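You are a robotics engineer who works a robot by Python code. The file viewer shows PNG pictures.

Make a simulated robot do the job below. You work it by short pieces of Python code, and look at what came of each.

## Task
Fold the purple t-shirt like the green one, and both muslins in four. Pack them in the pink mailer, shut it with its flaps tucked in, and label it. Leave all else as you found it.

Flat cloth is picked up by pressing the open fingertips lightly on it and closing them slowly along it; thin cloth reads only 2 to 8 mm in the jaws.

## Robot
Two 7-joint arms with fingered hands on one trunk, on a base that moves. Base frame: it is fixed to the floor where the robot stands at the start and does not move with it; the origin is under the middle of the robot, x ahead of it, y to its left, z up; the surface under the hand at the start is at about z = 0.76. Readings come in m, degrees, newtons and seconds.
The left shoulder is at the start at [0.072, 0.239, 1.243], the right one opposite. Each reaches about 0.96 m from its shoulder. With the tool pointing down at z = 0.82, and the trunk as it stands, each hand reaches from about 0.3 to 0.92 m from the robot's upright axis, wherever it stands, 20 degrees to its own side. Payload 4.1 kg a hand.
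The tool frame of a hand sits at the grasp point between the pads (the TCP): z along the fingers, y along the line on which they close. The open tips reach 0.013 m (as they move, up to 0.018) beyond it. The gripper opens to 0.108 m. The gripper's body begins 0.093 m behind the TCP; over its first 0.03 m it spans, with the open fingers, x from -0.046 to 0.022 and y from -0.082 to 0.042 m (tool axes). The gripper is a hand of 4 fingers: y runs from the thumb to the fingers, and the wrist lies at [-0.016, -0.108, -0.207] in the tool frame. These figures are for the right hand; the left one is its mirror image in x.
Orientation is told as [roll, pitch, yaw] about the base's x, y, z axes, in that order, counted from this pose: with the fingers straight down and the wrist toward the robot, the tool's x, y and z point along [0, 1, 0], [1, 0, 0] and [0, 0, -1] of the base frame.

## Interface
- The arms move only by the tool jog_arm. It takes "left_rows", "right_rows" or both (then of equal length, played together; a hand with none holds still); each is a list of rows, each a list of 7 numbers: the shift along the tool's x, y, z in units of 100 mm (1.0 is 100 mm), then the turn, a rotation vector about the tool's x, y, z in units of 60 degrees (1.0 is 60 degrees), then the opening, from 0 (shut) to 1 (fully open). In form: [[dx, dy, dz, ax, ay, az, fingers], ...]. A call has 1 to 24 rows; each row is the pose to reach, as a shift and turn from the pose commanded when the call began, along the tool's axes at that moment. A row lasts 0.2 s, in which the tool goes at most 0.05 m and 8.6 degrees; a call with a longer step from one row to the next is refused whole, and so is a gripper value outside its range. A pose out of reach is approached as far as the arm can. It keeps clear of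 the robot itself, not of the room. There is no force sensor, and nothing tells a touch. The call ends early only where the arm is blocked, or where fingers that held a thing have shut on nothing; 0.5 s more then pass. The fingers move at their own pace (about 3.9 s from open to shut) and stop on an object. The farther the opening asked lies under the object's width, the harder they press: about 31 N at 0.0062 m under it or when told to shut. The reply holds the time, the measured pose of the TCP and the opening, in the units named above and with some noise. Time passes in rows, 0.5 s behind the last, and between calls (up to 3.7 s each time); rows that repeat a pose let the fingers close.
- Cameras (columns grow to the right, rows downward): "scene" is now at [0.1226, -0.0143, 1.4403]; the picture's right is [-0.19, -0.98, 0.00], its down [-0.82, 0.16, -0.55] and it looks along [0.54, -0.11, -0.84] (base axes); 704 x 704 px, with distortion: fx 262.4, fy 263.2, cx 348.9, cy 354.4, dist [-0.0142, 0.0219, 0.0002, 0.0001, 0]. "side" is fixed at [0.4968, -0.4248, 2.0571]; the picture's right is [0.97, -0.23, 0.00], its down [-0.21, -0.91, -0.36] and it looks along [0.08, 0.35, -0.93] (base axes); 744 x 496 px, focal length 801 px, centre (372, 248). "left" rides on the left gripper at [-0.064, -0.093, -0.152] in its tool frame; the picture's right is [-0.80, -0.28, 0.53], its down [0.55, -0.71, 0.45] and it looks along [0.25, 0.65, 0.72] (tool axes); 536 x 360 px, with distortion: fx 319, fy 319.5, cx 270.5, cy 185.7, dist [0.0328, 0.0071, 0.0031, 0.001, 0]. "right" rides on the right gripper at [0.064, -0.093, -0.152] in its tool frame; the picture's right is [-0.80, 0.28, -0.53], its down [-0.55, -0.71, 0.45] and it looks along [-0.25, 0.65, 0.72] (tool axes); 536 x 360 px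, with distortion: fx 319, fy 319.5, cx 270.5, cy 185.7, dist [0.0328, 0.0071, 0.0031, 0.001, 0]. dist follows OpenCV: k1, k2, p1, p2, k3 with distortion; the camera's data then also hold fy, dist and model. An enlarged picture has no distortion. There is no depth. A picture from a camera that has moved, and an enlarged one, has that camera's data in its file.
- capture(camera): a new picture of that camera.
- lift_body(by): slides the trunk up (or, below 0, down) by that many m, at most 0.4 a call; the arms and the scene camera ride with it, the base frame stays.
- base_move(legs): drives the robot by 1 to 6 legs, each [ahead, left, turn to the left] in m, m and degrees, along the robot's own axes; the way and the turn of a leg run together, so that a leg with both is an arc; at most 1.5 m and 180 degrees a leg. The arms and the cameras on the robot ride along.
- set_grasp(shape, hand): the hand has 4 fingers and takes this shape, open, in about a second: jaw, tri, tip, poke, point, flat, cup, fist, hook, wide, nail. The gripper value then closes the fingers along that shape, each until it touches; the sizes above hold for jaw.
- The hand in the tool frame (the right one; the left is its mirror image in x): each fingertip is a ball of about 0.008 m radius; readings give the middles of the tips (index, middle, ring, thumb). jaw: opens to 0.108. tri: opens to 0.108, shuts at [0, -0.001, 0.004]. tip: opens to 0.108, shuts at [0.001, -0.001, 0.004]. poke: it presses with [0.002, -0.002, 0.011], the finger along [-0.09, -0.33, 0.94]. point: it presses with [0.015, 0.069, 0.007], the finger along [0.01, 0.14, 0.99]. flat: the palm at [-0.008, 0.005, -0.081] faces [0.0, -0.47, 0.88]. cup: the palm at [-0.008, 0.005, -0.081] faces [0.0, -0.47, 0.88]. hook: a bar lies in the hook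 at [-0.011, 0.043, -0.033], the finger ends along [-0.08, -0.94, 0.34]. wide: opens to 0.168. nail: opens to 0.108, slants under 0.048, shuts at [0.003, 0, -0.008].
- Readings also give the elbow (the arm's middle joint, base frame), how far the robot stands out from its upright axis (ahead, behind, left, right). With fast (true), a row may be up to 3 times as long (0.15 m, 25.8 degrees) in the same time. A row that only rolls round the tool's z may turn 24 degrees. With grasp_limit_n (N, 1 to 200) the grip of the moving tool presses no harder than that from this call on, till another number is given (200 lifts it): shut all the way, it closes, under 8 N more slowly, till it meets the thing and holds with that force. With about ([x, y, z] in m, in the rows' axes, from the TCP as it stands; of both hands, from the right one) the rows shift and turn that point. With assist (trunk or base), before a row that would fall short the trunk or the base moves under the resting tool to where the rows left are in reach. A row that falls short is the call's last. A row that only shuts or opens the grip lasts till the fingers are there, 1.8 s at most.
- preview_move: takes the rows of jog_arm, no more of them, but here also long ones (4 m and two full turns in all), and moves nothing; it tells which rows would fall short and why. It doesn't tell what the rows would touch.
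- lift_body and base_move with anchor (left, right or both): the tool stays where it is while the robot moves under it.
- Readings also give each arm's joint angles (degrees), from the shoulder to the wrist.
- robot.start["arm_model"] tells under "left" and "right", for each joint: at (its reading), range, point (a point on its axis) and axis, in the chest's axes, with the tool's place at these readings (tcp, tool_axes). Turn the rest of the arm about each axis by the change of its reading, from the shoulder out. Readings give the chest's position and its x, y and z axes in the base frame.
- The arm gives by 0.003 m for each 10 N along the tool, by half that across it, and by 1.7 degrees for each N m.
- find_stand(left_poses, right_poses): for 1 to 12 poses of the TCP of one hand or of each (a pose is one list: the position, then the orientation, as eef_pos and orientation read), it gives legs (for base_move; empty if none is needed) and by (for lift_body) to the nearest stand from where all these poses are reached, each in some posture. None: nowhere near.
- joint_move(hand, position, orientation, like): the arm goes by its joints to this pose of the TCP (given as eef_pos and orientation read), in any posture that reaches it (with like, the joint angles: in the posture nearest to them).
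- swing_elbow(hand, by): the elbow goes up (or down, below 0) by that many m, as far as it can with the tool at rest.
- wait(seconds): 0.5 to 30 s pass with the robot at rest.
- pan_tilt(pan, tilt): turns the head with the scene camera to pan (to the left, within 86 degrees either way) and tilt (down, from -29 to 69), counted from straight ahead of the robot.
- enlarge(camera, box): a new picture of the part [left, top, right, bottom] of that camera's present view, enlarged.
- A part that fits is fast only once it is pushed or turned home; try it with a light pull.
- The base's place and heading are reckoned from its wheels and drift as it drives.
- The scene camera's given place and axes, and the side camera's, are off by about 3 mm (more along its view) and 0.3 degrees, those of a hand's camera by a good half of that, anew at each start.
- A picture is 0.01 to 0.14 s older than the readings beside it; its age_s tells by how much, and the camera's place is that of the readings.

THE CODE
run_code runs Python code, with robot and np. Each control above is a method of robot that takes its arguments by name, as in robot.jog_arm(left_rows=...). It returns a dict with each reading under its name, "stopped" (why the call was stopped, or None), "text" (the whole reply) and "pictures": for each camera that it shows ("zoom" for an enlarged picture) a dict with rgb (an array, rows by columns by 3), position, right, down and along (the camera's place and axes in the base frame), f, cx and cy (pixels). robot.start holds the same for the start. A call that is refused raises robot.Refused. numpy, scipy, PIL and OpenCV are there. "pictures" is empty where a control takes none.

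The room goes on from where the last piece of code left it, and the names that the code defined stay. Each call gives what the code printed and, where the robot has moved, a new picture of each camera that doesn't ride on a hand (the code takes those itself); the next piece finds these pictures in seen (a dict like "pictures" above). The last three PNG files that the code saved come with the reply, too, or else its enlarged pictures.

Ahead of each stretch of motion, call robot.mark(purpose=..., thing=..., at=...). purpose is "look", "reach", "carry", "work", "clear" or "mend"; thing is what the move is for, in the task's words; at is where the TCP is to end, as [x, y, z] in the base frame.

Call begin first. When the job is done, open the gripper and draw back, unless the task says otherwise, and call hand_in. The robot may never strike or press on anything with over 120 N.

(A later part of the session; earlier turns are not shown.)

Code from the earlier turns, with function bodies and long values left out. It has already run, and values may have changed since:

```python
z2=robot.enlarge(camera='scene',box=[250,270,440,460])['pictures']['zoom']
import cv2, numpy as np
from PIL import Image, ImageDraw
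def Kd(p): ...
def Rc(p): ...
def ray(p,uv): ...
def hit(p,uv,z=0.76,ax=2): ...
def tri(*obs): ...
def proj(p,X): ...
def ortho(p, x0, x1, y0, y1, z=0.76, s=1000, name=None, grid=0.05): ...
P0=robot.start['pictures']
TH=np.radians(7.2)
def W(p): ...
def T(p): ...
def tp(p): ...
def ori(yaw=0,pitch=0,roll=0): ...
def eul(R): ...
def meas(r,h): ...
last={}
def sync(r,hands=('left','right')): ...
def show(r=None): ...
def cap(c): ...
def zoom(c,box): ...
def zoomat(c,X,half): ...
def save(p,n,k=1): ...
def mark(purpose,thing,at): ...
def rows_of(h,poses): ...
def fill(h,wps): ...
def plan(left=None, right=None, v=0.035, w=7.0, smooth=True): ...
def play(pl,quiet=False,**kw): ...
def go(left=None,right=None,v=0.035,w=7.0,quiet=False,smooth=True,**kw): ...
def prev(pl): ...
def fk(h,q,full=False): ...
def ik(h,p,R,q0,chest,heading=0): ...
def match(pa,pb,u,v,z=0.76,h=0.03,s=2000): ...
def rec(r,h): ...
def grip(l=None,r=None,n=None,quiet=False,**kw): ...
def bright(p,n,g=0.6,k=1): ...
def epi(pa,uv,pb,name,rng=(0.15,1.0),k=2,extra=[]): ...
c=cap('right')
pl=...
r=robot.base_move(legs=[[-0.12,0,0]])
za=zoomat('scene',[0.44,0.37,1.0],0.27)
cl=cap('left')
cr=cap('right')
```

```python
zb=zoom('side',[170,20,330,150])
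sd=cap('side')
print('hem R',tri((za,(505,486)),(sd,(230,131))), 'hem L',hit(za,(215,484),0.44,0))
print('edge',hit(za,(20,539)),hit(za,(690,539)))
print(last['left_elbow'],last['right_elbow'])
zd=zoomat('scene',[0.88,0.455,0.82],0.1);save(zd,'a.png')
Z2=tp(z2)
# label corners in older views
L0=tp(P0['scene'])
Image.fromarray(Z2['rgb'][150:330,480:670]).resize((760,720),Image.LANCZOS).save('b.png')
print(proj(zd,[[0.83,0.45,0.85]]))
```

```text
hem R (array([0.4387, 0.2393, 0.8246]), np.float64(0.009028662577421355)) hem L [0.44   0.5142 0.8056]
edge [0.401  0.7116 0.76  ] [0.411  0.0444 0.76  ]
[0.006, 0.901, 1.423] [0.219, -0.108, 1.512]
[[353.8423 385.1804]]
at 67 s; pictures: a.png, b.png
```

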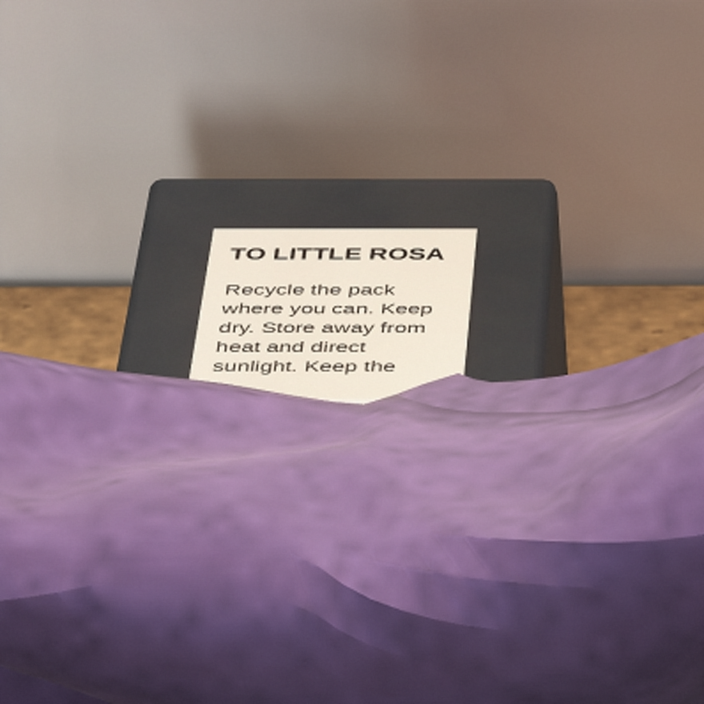

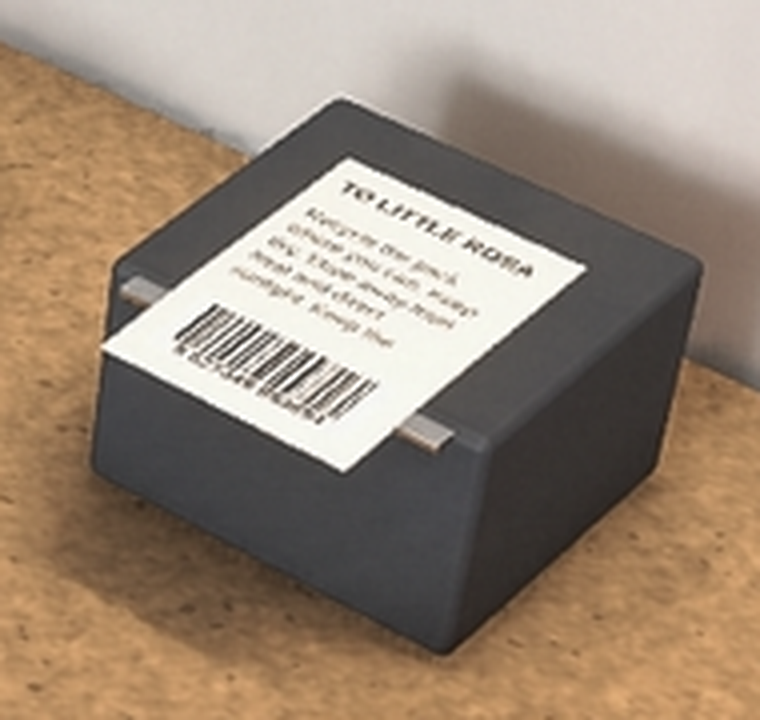

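```python
def chest():
    ax=np.array(last['chest axes']);return T(last['chest position']),np.degrees(np.arctan2(ax[0][1],ax[0][0])-TH)
def sim(pl,step=3,dz=0,du=0,q0=None):
    c,hd=chest();c=c+[du,0,dz]
    for h in pl:
        q=np.array(last[h+'_joint angles']) if q0 is None else np.array(q0,float)
        L=pl[h];idx=sorted(set(list(range(0,len(L),step))+[len(L)-1]))
        for i in idx:
            q,e=ik(h,L[i][0],L[i][1],q,c,hd);print(h[0],i,L[i][0].round(3),q.round(0),'ERR %.0f'%e if e>2 else '')
def arc(v0,dv,du,yaw,roll):
    w=[([0.39+du*0,v0+dv*0.5,1.03+du],ori(yaw,5,roll*1.6))]
    for ang,rad,pit in[(88,0.225,10),(65,0.24,0),(45,0.26,-12),(28,0.28,-22),(15,0.30,-28),(6,0.312,-30)]:
        a=np.radians(ang);rad+=du
        w.append(([0.406+rad*np.cos(a),v0+dv,0.76+rad*np.sin(a)],ori(yaw,pit,roll*(1+0.6*np.sin(a)))))
    return w
pl=plan(left=arc(0.527,-0.02,-0.015,-12,-15),right=arc(0.237,-0.02,0,12,15),v=0.03)
sim(pl,q0=[10,25,-15,135,20,-90,30]);prev(pl)
```

```text
l 0 [0.435 0.527 1.132] [  34.   24.    4.  143.   50. -114.   37.] ERR 15
l 3 [0.408 0.521 1.061] [  25.   23.    1.  143.   51. -114.   42.] ERR 12
l 6 [0.406 0.511 0.987] [  19.   21.   -5.  138.   47. -112.   42.] 
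l 9 [0.476 0.507 0.966] [  21.   20.   -7.  127.   41. -100.   34.] 
l 12 [0.553 0.507 0.944] [ 22.  19.  -8. 116.  35. -82.  23.] 
l 15 [0.62  0.507 0.9  ] [ 22.  16.  -9. 103.  32. -62.  12.] 
l 18 [0.674 0.507 0.841] [ 23.  14. -11.  87.  34. -42.   1.] 
l 21 [0.701 0.507 0.791] [ 26.  13. -13.  75.  39. -29.  -7.] 
r 0 [0.435 0.236 1.151] [  43.   23.  -15.  143.   41. -114.   53.] ERR 20
r 3 [0.408 0.231 1.078] [  33.   22.  -15.  143.   44. -114.   56.] ERR 20
r 6 [0.406 0.221 1.002] [  23.   21.  -16.  141.   42. -111.   54.] 
r 9 [0.481 0.217 0.98 ] [ 25.  22. -17. 129.  38. -98.  45.] 
r 12 [0.562 0.217 0.955] [ 25.  21. -18. 116.  31. -79.  35.] 
r 15 [0.632 0.217 0.909] [ 25.  19. -20. 102.  26. -58.  26.] 
r 18 [0.689 0.217 0.845] [ 26.  15. -21.  85.  24. -36.  17.] 
r 21 [0.716 0.217 0.793] [ 28.  13. -22.  71.  25. -23.  12.] 
every row is in reach
left fingertips at the last pose, as now bent (base frame): [[0.643, 0.577, 0.796], [0.643, 0.599, 0.79], [0.641, 0.616, 0.787], [0.634, 0.587, 0.795]]
right fingertips at the last pose, as now bent (base frame): [[0.69, 0.319, 0.797], [0.696, 0.299, 0.792], [0.698, 0.282, 0.788], [0.684, 0.308, 0.796]]
at 67 s; pictures: scene, side
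```

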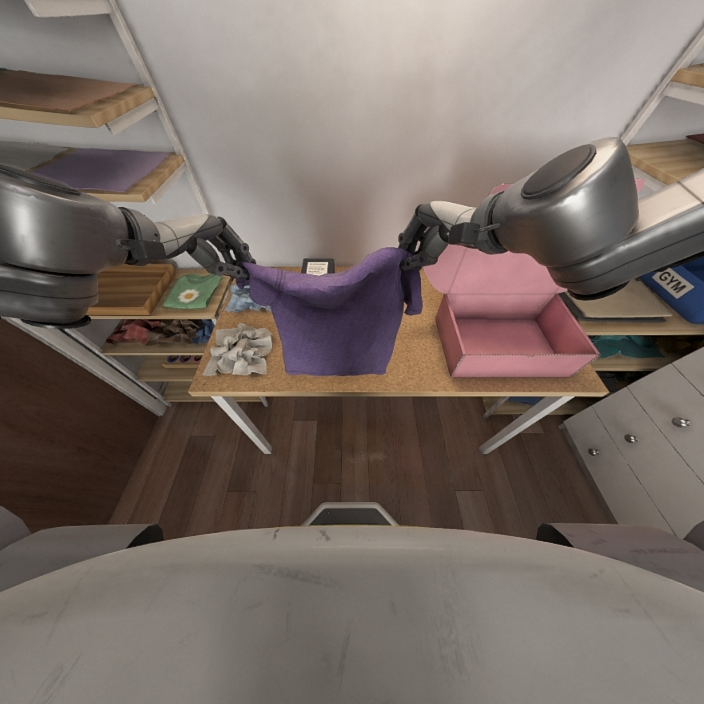

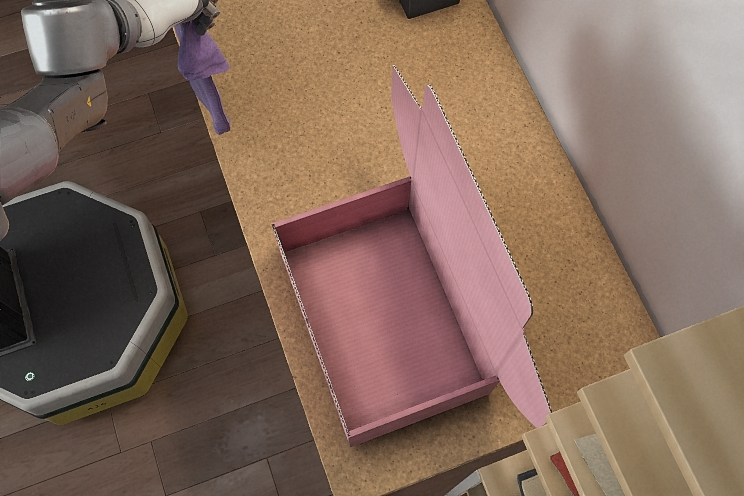

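```python
def arc(v0,dv,du,yaw,roll):
    w=[([0.378,v0+dv*0.5,1.125+du],ori(yaw,8,roll*1.6)),([0.38,v0+dv,1.0+du],ori(yaw,10,roll*1.6))]
    for ang,rad,pit in[(75,0.24,8),(58,0.25,5),(43,0.265,3),(28,0.28,3),(14,0.30,3)]:
        a=np.radians(ang);rad+=du
        w.append(([0.406+rad*np.cos(a),v0+dv,0.76+rad*np.sin(a)],ori(yaw,pit,roll*(0.7+0.9*np.sin(a)))))
    return w
pl=plan(left=arc(0.527,-0.017,-0.012,-12,-15),right=arc(0.237,-0.02,0,12,15),v=0.025)
prev(pl)
mark('work','purple t-shirt',[0.715,0.217,0.785])
r=play(pl);print(last['left_elbow'],last['right_elbow'])
za=zoomat('scene',[0.6,0.36,0.78],0.27);bright(za,'a.png',g=0.8)
cl=cap('left');cr=cap('right');bright(cl,'b.png',k=1.5,g=0.8);bright(cr,'c.png',k=1.5,g=0.8)
```

```text
left hand would fall short: row 3, 4, 5, 6 (row 3: joint 3, 4 at its end (1 is at the shoulder); short by 0.02 m and 7.0 degrees; another posture of the arm reaches the last pose; with assist the robot looks for a place from which the rows are in reach)
right hand would fall short: row 2, 3, 4, 5, 6 (row 2: joint 3, 4 at its end (1 is at the shoulder); short by 0.009 m and 2.0 degrees; another posture of the arm reaches the last pose; with assist the robot looks for a place from which the rows are in reach)
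left fingertips at the last pose, as now bent (base frame): [[0.628, 0.578, 0.827], [0.624, 0.6, 0.824], [0.622, 0.618, 0.823], [0.62, 0.588, 0.832]]
right fingertips at the last pose, as now bent (base frame): [[0.671, 0.316, 0.83], [0.675, 0.295, 0.827], [0.676, 0.278, 0.826], [0.667, 0.306, 0.834]]
PROBLEM None
time_s: 67.9
left_eef_pos: [0.3531, 0.5736, 1.1317]
left_orientation: [-18.2, -8.2, -6.5]
left_width: 0.0009
left_shape: jaw
left_fingertips: [[-0.0123, 0.0128, 0.0053], [0.0098, 0.0084, 0.0027], [0.0264, 0.0045, 0.0001], [-0.0029, 0.0043, -0.001]]
left_joint angles: [131.1, 88.4, -147.0, 144.2, 24.0, -24.2, 110.4]
left_elbow: [0.008, 0.887, 1.452]
right_eef_pos: [0.3954, 0.2869, 1.1533]
right_orientation: [16.8, -10.6, 21.6]
right_width: 0.0012
right_shape: jaw
right_fingertips: [[0.0098, 0.0108, 0.0054], [-0.011, 0.0079, 0.0026], [-0.0268, 0.0028, -0.0001], [0.0031, 0.0027, -0.0005]]
right_joint angles: [136.6, 70.0, -146.8, 144.2, 10.9, -31.3, 139.6]
right_elbow: [0.214, -0.105, 1.519]
right hand out of reach, approached as far as the arm can: row 2 (row 2: joint 3, 4 at its end (1 is at the shoulder); short by 0.009 m and 2.0 degrees)
left joints allow a turn about the tool's z of: [360.0, 0.0]
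right joints allow a turn about the tool's z of: [0.0, -360.0]
trunk travel left (down, up): [-0.75, 0.19]
robot x, y, heading: [-0.1204, 0.3124, 8.1]
stands out: [0.56, 0.29, 0.63, 0.54]
chest position: [-0.1176, 0.3156, 1.2431]
chest axes: [[0.99, 0.141, -0.0032], [-0.141, 0.99, -0.0006], [0.003, 0.001, 1.0]]
head pan, tilt: [0.0, 54.0]
left p [0.4222 0.5248 1.1317] rpy [-18.2  -8.2 -13.7] err_mm [-35.7  14.8 151.4] w 0.0009 q [131.1, 88.4, -147.0, 144.2, 24.0, -24.2, 110.4]
right p [0.4282 0.2351 1.1533] rpy [ 16.8 -10.6  14.4] err_mm [-32.6  18.1 161.4] w 0.0012 q [136.6, 70.0, -146.8, 144.2, 10.9, -31.3, 139.6]
Traceback (most recent call last):
  File "code29", line 11, in <module>
    r=play(pl);print(last['left_elbow'],last['right_elbow'])
RuntimeError: stopped
at 68 s; pictures: scene, side
```

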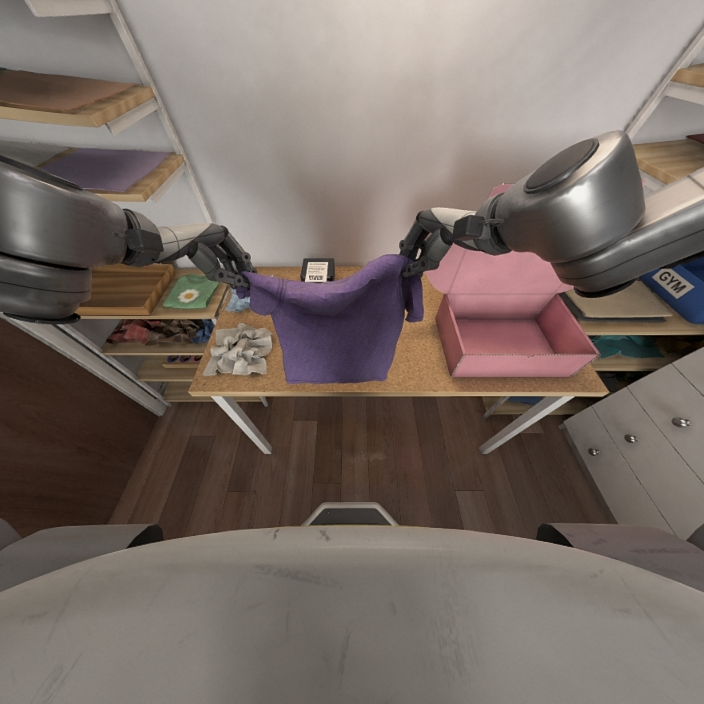

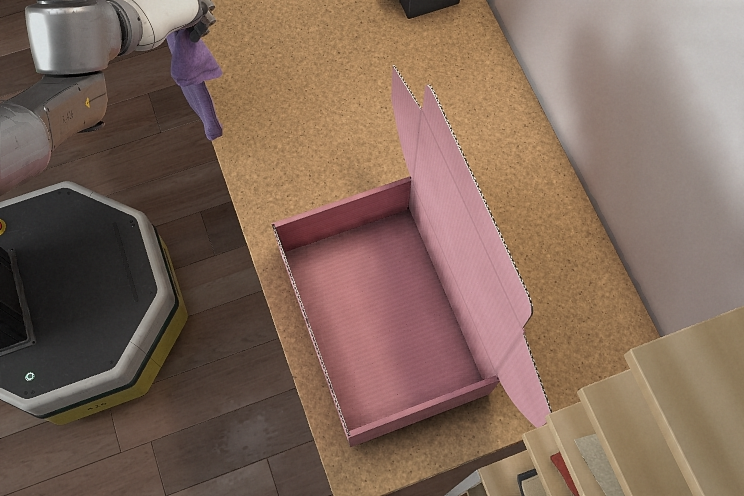

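```python
def prev(pl,strict=True):
    N=len(next(iter(pl.values())));idx=np.unique(np.linspace(0,N-1,min(N,24)).round().astype(int))
    r=robot.preview_move(**{h+'_rows':rows_of(h,[pl[h][i] for i in idx]) for h in pl})
    ok='every row is in reach' in r['text'] and 'fall short' not in r['text']
    if not ok:
        print(r['text'])
        if strict: raise RuntimeError('preview')
    return ok
def go(left=None,right=None,v=0.035,w=7.0,quiet=False,smooth=True,**kw):
    pl=plan(left,right,v,w,smooth);prev(pl);return play(pl,quiet,**kw)
mark('carry','purple t-shirt',[0.375,0.22,1.0])
r=robot.base_move(legs=[[-0.055,0,0]]);sync(r);show()
r=go(left=[([0.375,0.51,0.985],ori(-12,3,-20))],right=[([0.375,0.218,1.0],ori(12,3,20))],v=0.03)
print(last['left_elbow'],last['right_elbow'])
```

```text
left p [0.3644 0.524  1.1326] rpy [-18.1  -8.3 -13.7] err_mm [0. 0. 0.] w 0.0009 q [130.9, 88.3, -146.9, 144.1, 23.9, -24.2, 110.5]
right p [0.3704 0.235  1.1538] rpy [ 16.9 -10.5  13.9] err_mm [0. 0. 0.] w 0.0012 q [136.6, 69.6, -146.7, 144.3, 11.3, -31.7, 139.9]
left p [0.3763 0.5097 0.9847] rpy [-20.    3.1 -12.1] err_mm [ 1.3 -0.3 -0.3] w 0.0009 q [98.2, 76.6, -129.9, 134.8, 15.0, -26.7, 118.9]
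right p [0.3766 0.2175 0.9993] rpy [20.1  3.2 12.1] err_mm [ 1.6 -0.5 -0.7] w 0.0012 q [104.6, 67.3, -132.5, 136.8, 12.9, -33.1, 132.3]
[0.053, 0.876, 1.371] [0.24, -0.123, 1.395]
at 72 s; pictures: scene, side
```

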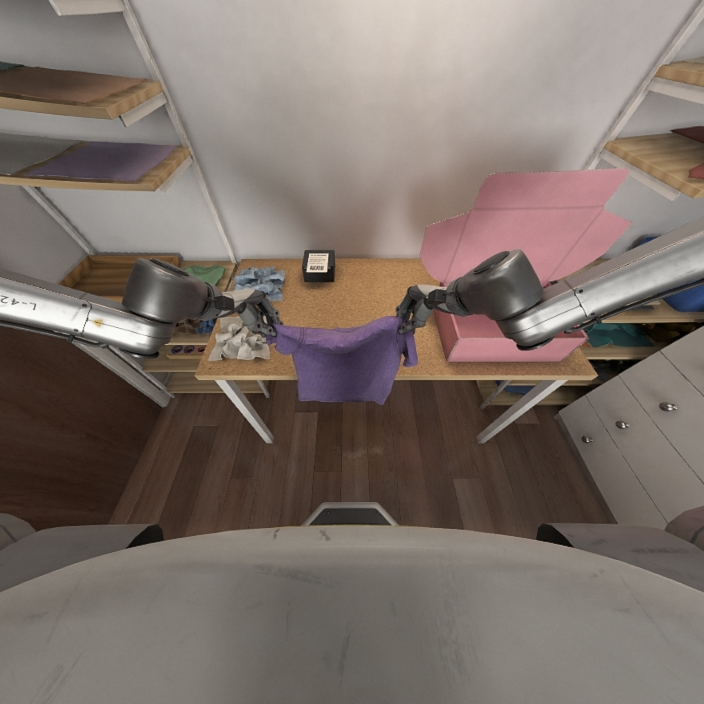

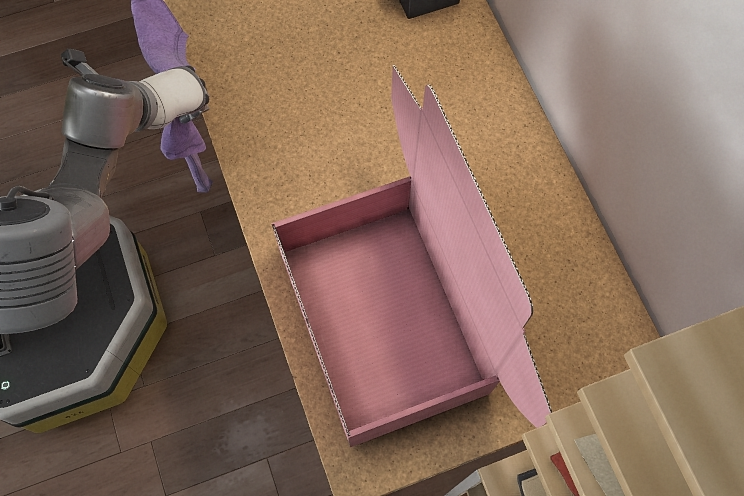

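```python
mark('work','purple t-shirt',[0.715,0.217,0.785])
r=robot.base_move(legs=[[0.13,0,0]]);sync(r);show();print(chest())
def arc(v,du,yaw,roll):
    w=[]
    for ang,rad,pit in[(50,0.265,3),(38,0.275,3),(26,0.287,3),(14,0.30,3)]:
        a=np.radians(ang);rad+=du
        w.append(([0.406+rad*np.cos(a),v,0.76+rad*np.sin(a)],ori(yaw,pit,roll*(0.7+0.7*np.sin(a)))))
    return w
r=go(left=arc(0.510,-0.012,-12,-15),right=arc(0.217,0,12,15),v=0.025)
print(last['left_elbow'],last['right_elbow'])
za=zoomat('scene',[0.6,0.36,0.78],0.27);bright(za,'a.png',g=0.8)
cl=cap('left');cr=cap('right');bright(cl,'b.png',k=1.5,g=0.8);bright(cr,'c.png',k=1.5,g=0.8)
```

```text
left p [0.5057 0.5119 0.9842] rpy [-20.    3.1 -12. ] err_mm [0. 0. 0.] w 0.0009 q [98.0, 76.6, -129.8, 134.8, 14.8, -26.8, 119.0]
right p [0.506  0.2197 0.9995] rpy [20.1  3.2 12.1] err_mm [0. 0. 0.] w 0.0012 q [104.6, 67.3, -132.5, 136.9, 12.9, -33.1, 132.2]
(array([-0.0024,  0.3283,  1.243 ]), np.float64(0.9576515162970608))
left p [0.6852 0.5097 0.8299] rpy [-13.3   2.8 -12.1] err_mm [-0.3 -0.3  0.2] w 0.0009 q [82.0, 50.5, -123.1, 91.3, 19.0, -14.2, 115.3]
right p [0.6972 0.2174 0.8326] rpy [13.2  2.8 12. ] err_mm [0.2 0.4 0. ] w 0.0012 q [85.3, 44.5, -125.5, 90.6, 19.7, -17.7, 122.2]
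[0.306, 0.812, 1.256] [0.444, -0.002, 1.262]
at 78 s; pictures: scene, side, a.png, b.png, c.png
```

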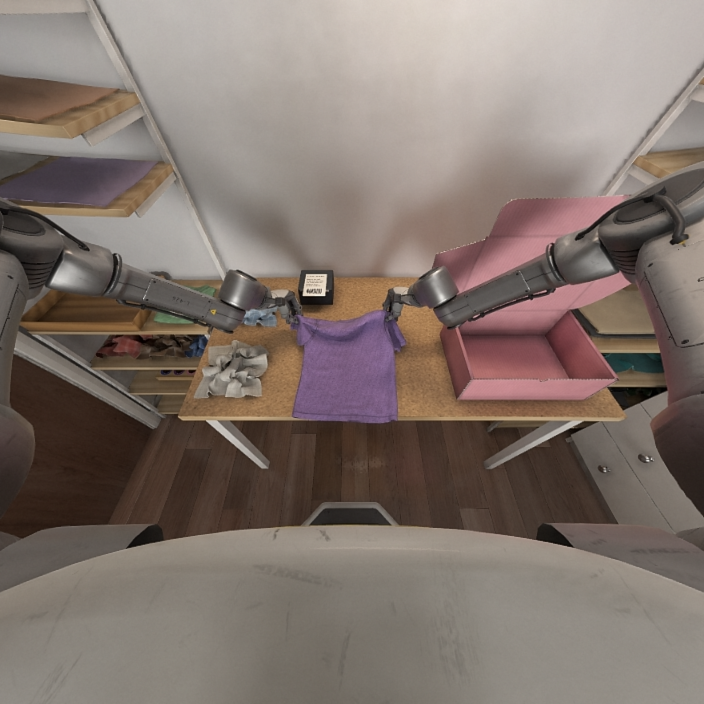

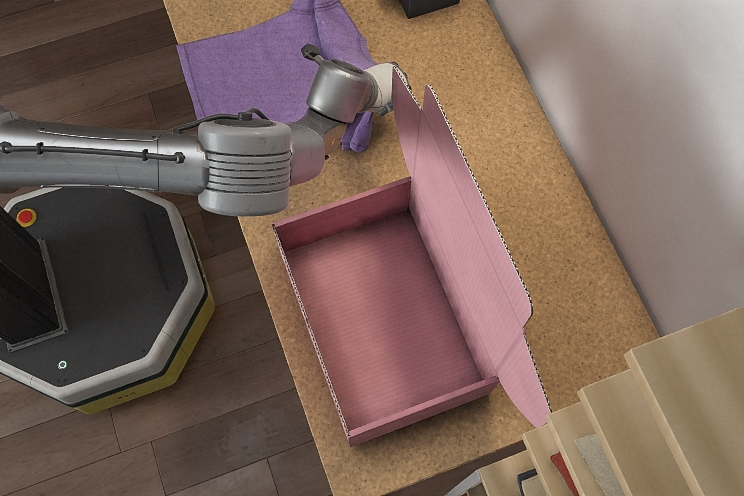

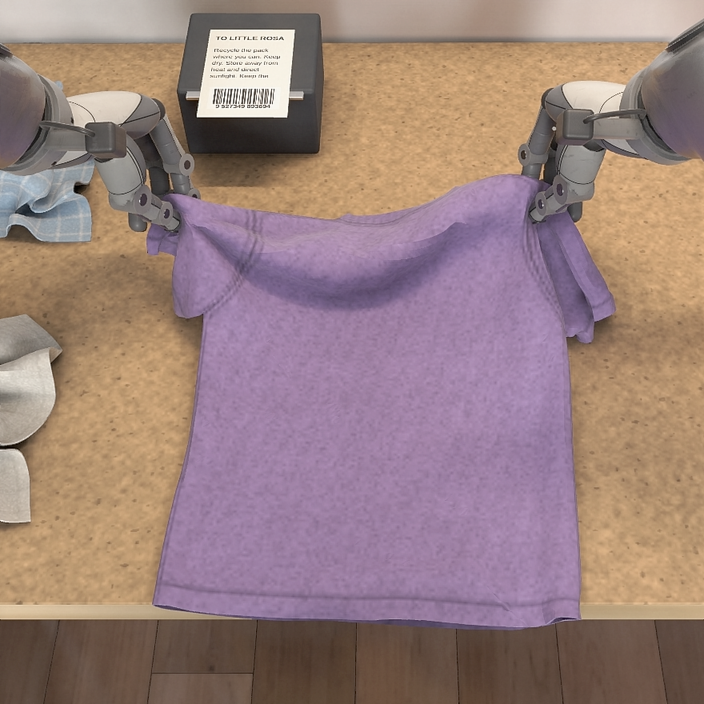

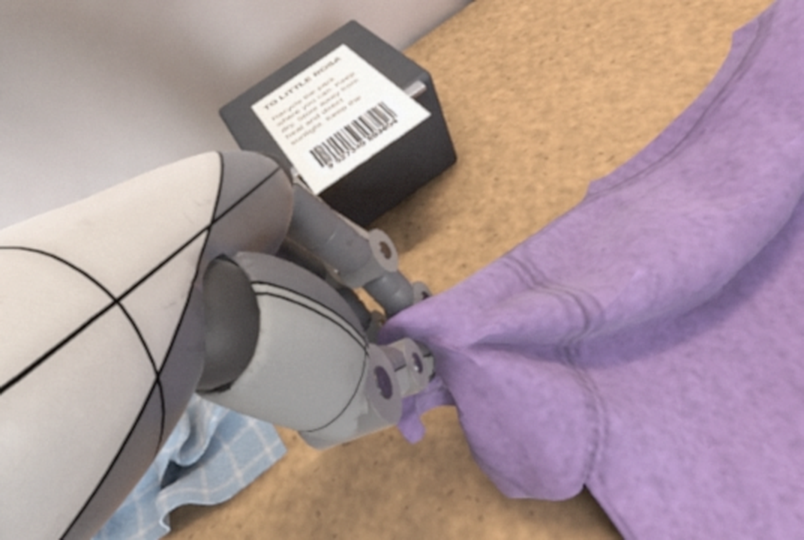

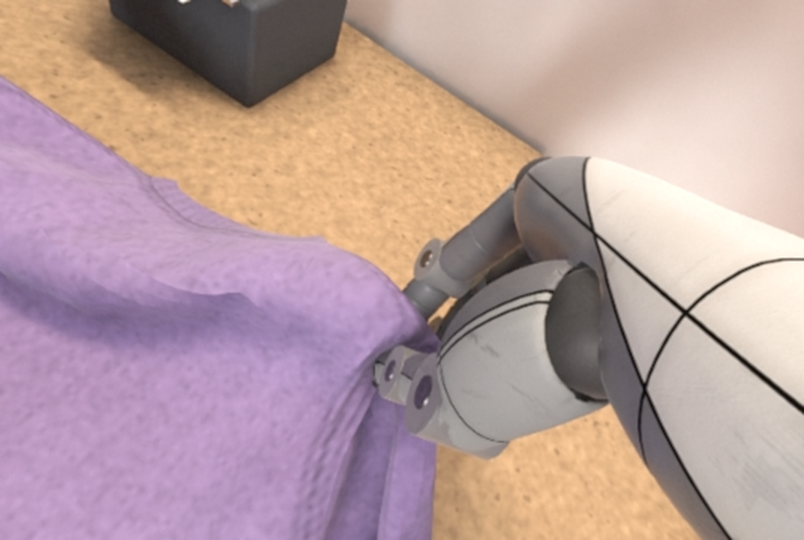

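```python
r=go(left=[([0.702,0.513,0.80],ori(-10,0,-8)),([0.704,0.514,0.782],ori(-10,0,-6))],right=[([0.72,0.216,0.80],ori(8,-3,5)),([0.722,0.215,0.782],ori(8,-3,3))],v=0.015)
za=zoomat('scene',[0.6,0.36,0.78],0.27);bright(za,'a.png',g=0.8)
cl=cap('left');cr=cap('right');bright(cl,'b.png',k=1.5,g=0.8);bright(cr,'c.png',k=1.5,g=0.8)
```

```text
left p [0.7044 0.5143 0.7826] rpy [-6.   0.1 -9.9] err_mm [0.4 0.3 0.6] w 0.0009 q [76.6, 45.1, -121.0, 85.0, 15.7, -22.3, 114.8]
right p [0.7225 0.2152 0.7818] rpy [ 2.9 -3.1  7.9] err_mm [ 0.5  0.2 -0.2] w 0.0012 q [80.5, 37.1, -125.6, 83.8, 15.5, -30.9, 124.3]
at 80 s; pictures: scene, side, a.png, b.png, c.png
```

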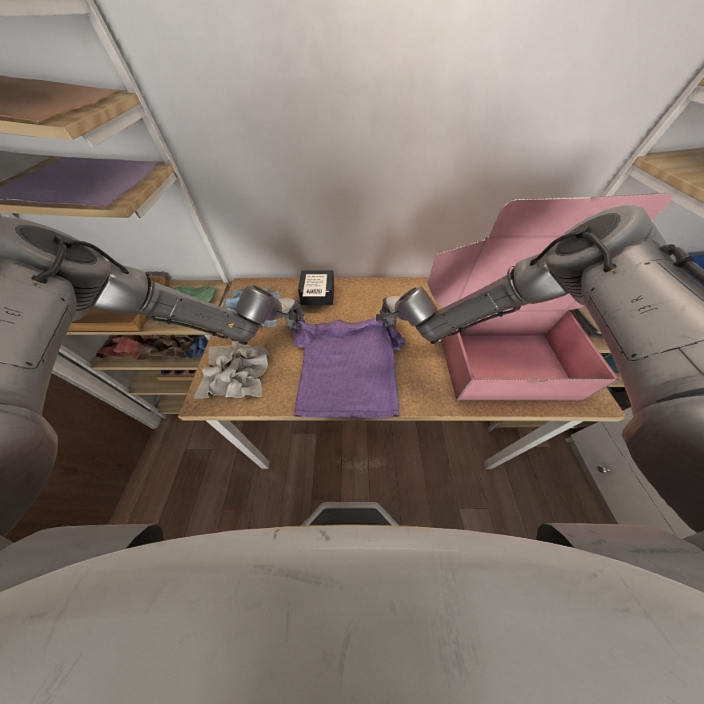

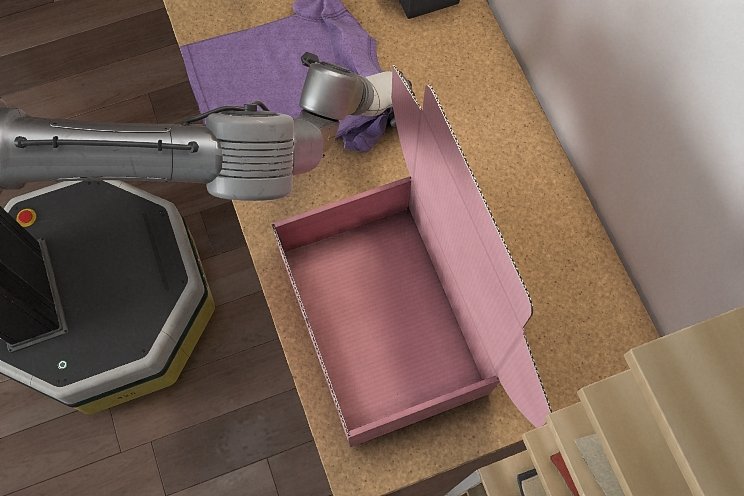

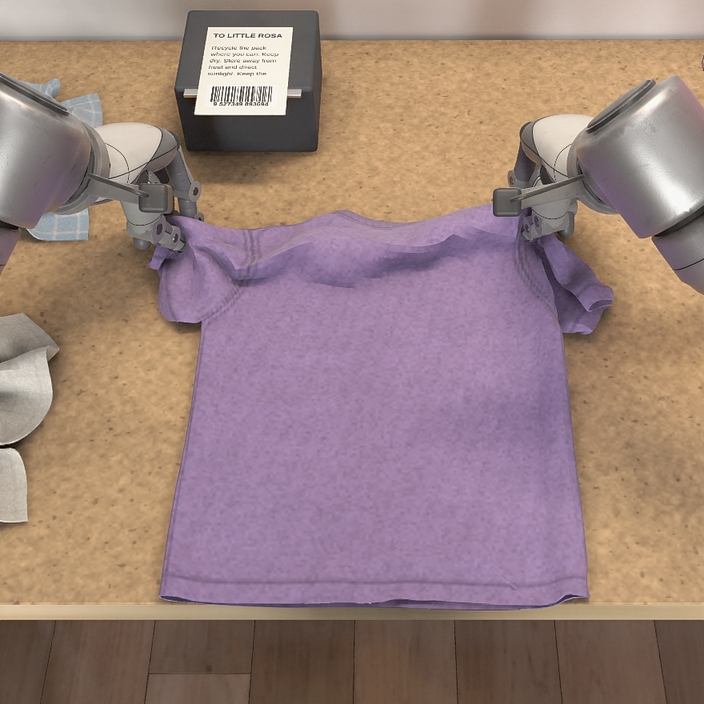

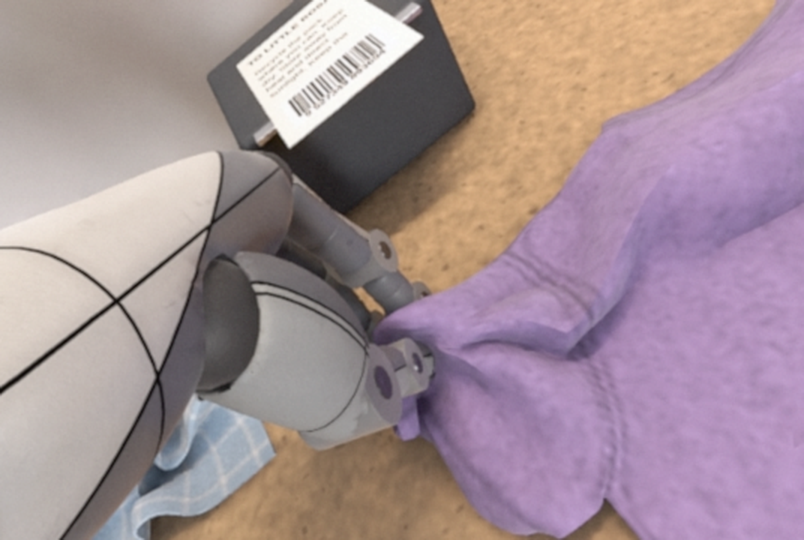

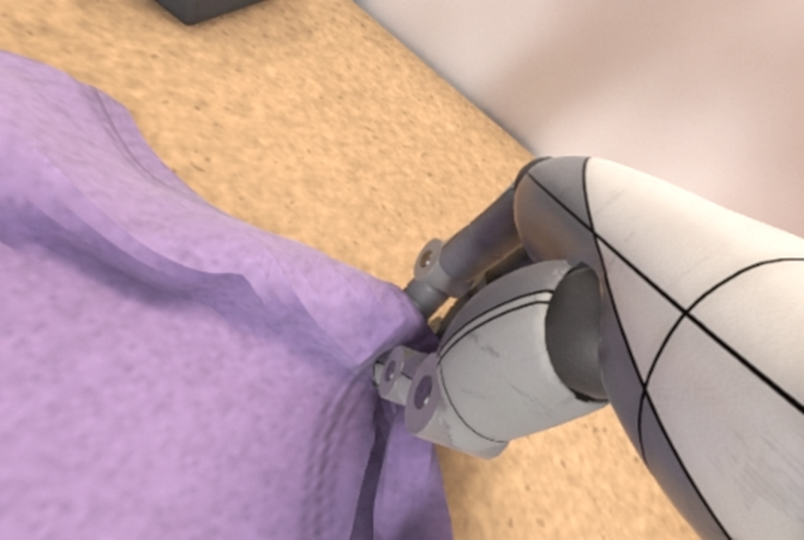

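```python
mark('clear','purple t-shirt',[0.66,0.19,0.88])
pl=plan(left=[([0.718,0.513,0.784],None,0.32)],right=[([0.733,0.218,0.784],ori(6,-5,2),0.32)],v=0.003,smooth=False)
pl2={}
play(pl,quiet=True)
r=go(left=[([0.716,0.52,0.83],None,0.4),([0.67,0.55,0.88],ori(-10,0,-10),0.45)],right=[([0.725,0.218,0.83],None,0.4),([0.65,0.19,0.88],ori(8,-3,8),0.45)],v=0.03)
def top(name='a.png',c=(0.6,0.36),h=0.25,z=0.763,s=1800,g=0.8,grid=0.05):
    p=zoomat('scene',[c[0],c[1],0.77],h*1.12);q=dict(p);q['rgb']=(255*(p['rgb']/255.)**g).astype(np.uint8)
    ortho(q,c[0]-h,c[0]+h,c[1]-h,c[1]+h,z,s,name,grid);return p
za=top();bright(za,'b.png',g=0.8)
zb=zoom('side',[170,0,410,160]);bright(zb,'c.png',g=0.8)
```

```text
left p [0.67   0.5498 0.8798] rpy [ -9.8  -0.2 -10. ] err_mm [-0.  -0.2 -0.2] w 0.0471 q [86.2, 58.9, -124.2, 101.3, 16.3, -20.5, 115.0]
right p [0.6499 0.1897 0.8805] rpy [ 8.  -3.2  8.1] err_mm [-0.1 -0.3  0.5] w 0.0477 q [88.2, 53.4, -125.3, 109.0, 11.2, -36.1, 126.6]
at 84 s; pictures: scene, side, a.png, b.png, c.png
```

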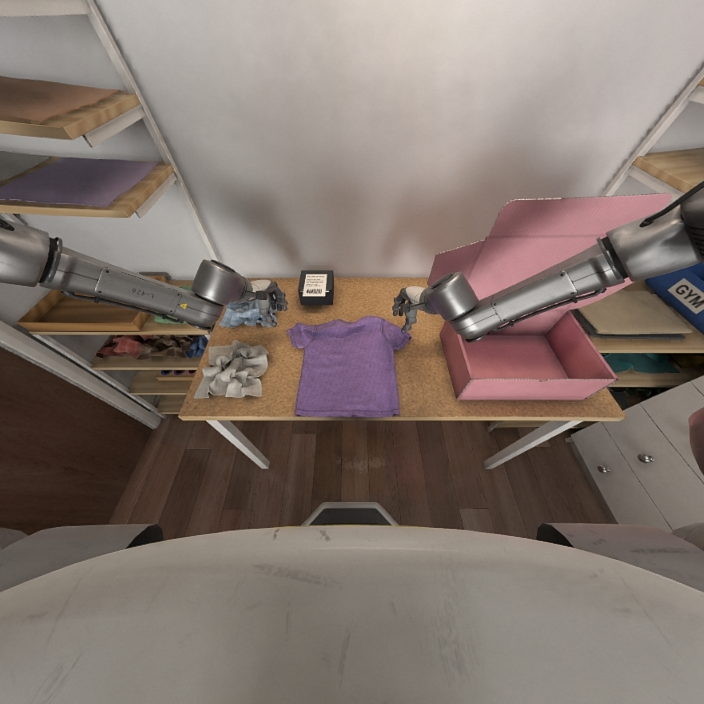

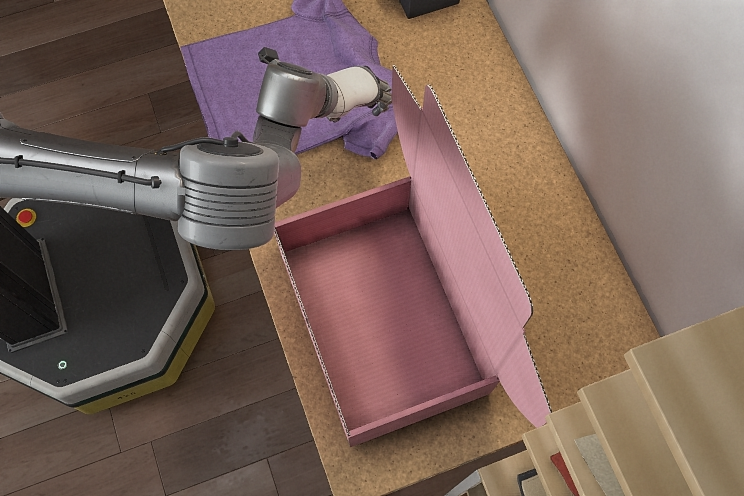

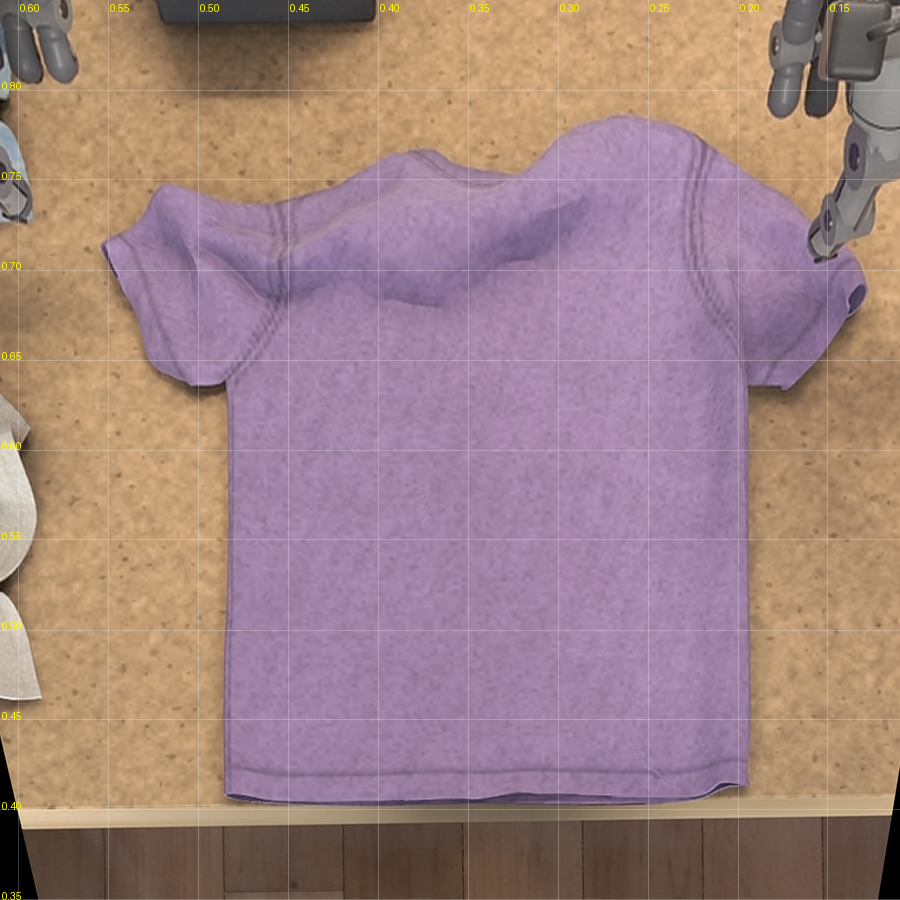

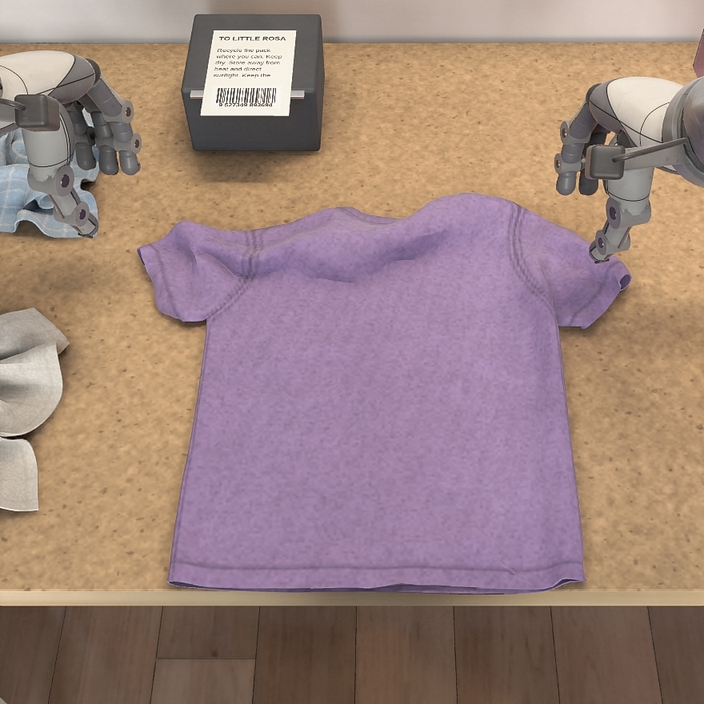

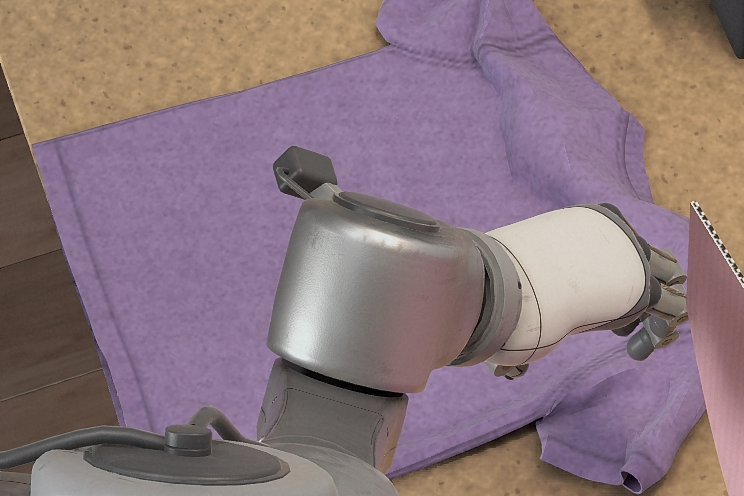

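```python
cl=cap('left');cr=cap('right');bright(cl,'b.png',k=2,g=0.9);bright(cr,'c.png',k=2,g=0.9)
zb=zoomat('side',[0.74,0.33,0.77],0.09);bright(zb,'a.png',g=0.9)
```

```text
at 84 s; pictures: b.png, c.png, a.png
```

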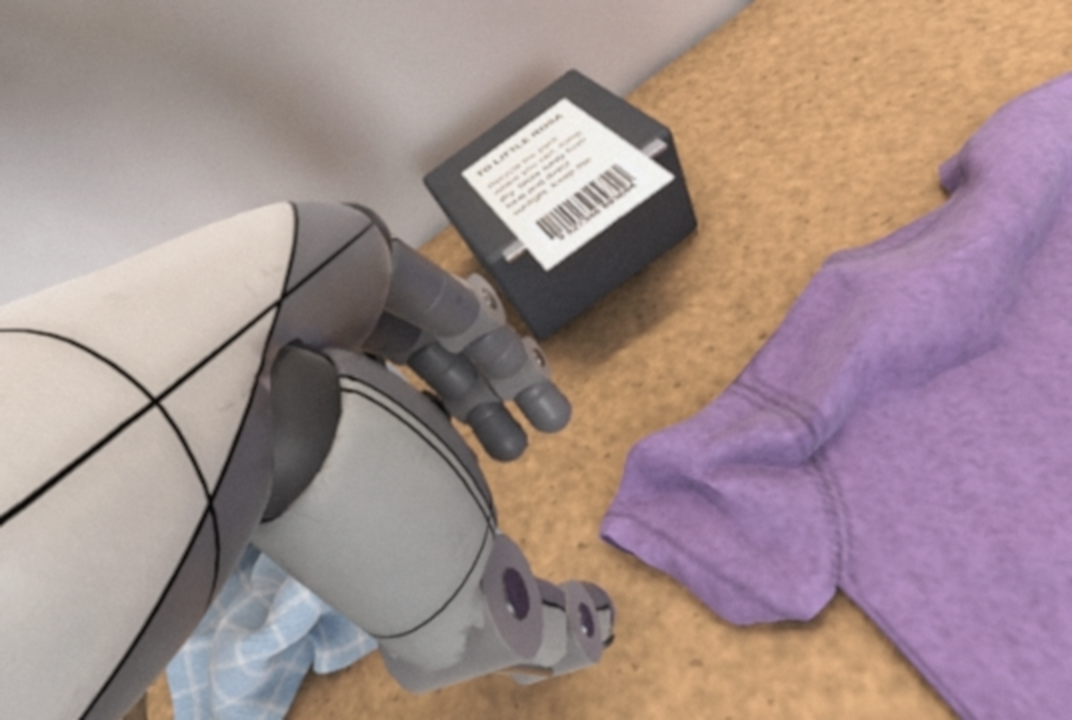

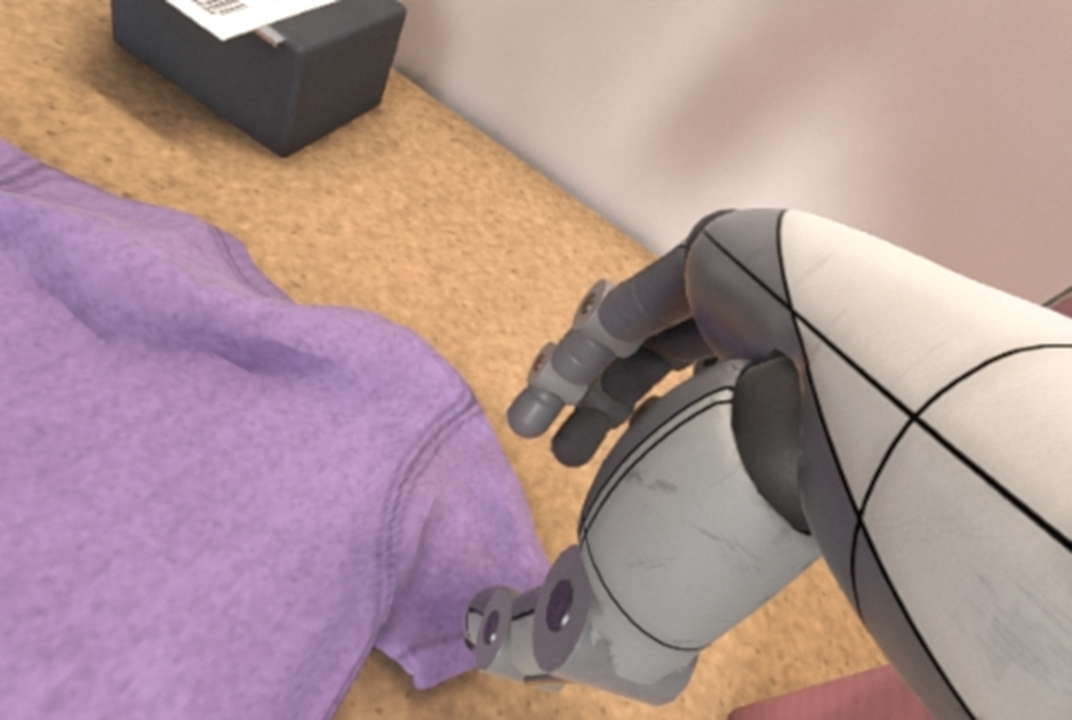

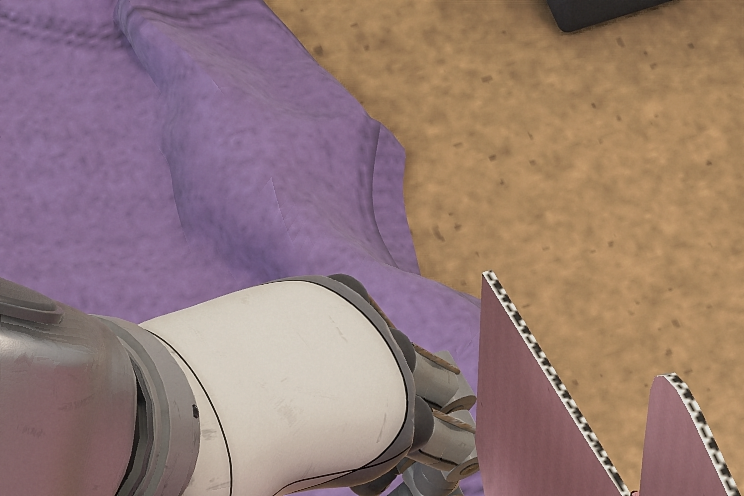

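```python
print('collar R',hit(cl,(945/2,188/2),0.763),'collar L',tri((cl,(830/2,255/2)),(za,(340,207))),hit(zb,(403,150),0.765))
print('seam L',tri((cl,(740/2,380/2)),(za,(252,230))))
print('seam R',tri((cr,(472/2,400/2)),(za,(522,207))))
print('top R',tri((cr,(400/2,325/2)),(za,(470,192))))
print('ridge L',tri((cl,(820/2,435/2)),(za,(250,262))))
LAB=[tri((cl,a),(za,b)) for a,b in[((547/2,269/2),(201,116)),((672/2,178/2),(290,116)),((566/2,99/2),(296,30)),((463/2,174/2),(213,30))]]
for l in LAB:print(l)
print('disp',tri((cl,(697/2,228/2)),(za,(321,151))),tri((cl,(670/2,130/2)),(za,(324,92))))
print('tips',tri((cl,(605/2,530/2)),(za,(138,250))),tri((cr,(418/2,688/2)),(za,(586,328))))
```

```text
collar R [0.7604 0.31   0.763 ] collar L (array([0.7613, 0.3783, 0.7696]), np.float64(0.0011126473891277442)) [0.7658 0.3701 0.765 ]
seam L (array([0.7355, 0.455 , 0.7651]), np.float64(0.0002906693541088079))
seam R (array([0.7343, 0.2221, 0.7997]), np.float64(0.00041303128560042646))
top R (array([0.7319, 0.2673, 0.8184]), np.float64(0.0004043793753670726))
ridge L (array([0.6848, 0.4513, 0.78  ]), np.float64(0.000960893166337959))
(array([0.8112, 0.5   , 0.8289]), np.float64(0.0007911887680945576))
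(array([0.8146, 0.4227, 0.8268]), np.float64(0.0007245622223822626))
(array([0.9255, 0.4242, 0.8318]), np.float64(0.00020270922866138673))
(array([0.9239, 0.5016, 0.8322]), np.float64(0.00010672146741469153))
disp (array([0.8507, 0.401 , 0.7505]), np.float64(0.00012604613719998964)) (array([0.8595, 0.3957, 0.8164]), np.float64(0.0012048091716141767))
tips (array([0.712 , 0.5512, 0.7644]), np.float64(0.0011309931372157512)) (array([0.6264, 0.1749, 0.7729]), np.float64(0.0008392327703194676))
at 84 s; pictures: none, as the robot has not moved
```

```python
mark('reach','purple t-shirt',[0.752,0.32,0.772])
r=go(right=[([0.72,0.29,0.875],ori(3,0,3),0.33),([0.757,0.32,0.83],ori(0),0.27),([0.755,0.32,0.79],None,0.27),([0.753,0.32,0.771],None,0.27)],v=[0.035,0.03,0.02,0.01]);rec(r,'right')
cr=cap('right');bright(cr,'c.png',k=2,g=0.9);cl=cap('left');bright(cl,'b.png',k=2,g=0.9)
```

```text
left p [0.6697 0.5503 0.8798] rpy [ -9.9  -0.2 -10. ] err_mm [-0.3  0.3 -0.2] w 0.0471 q [86.3, 58.9, -124.3, 101.2, 16.4, -20.4, 115.0]
right p [0.7531 0.3207 0.7746] rpy [0.  0.3 0.1] err_mm [0.1 0.7 3.6] w 0.0288 q [82.2, 19.1, -122.2, 69.5, 44.5, -38.8, 110.1]
0.0288 [[0.0083, 0.0219, 0.0037], [-0.0101, 0.0223, 0.0033], [-0.0282, 0.023, 0.0003], [-0.0012, -0.0222, 0.0027]]
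at 86 s; pictures: scene, side, c.png, b.png
```

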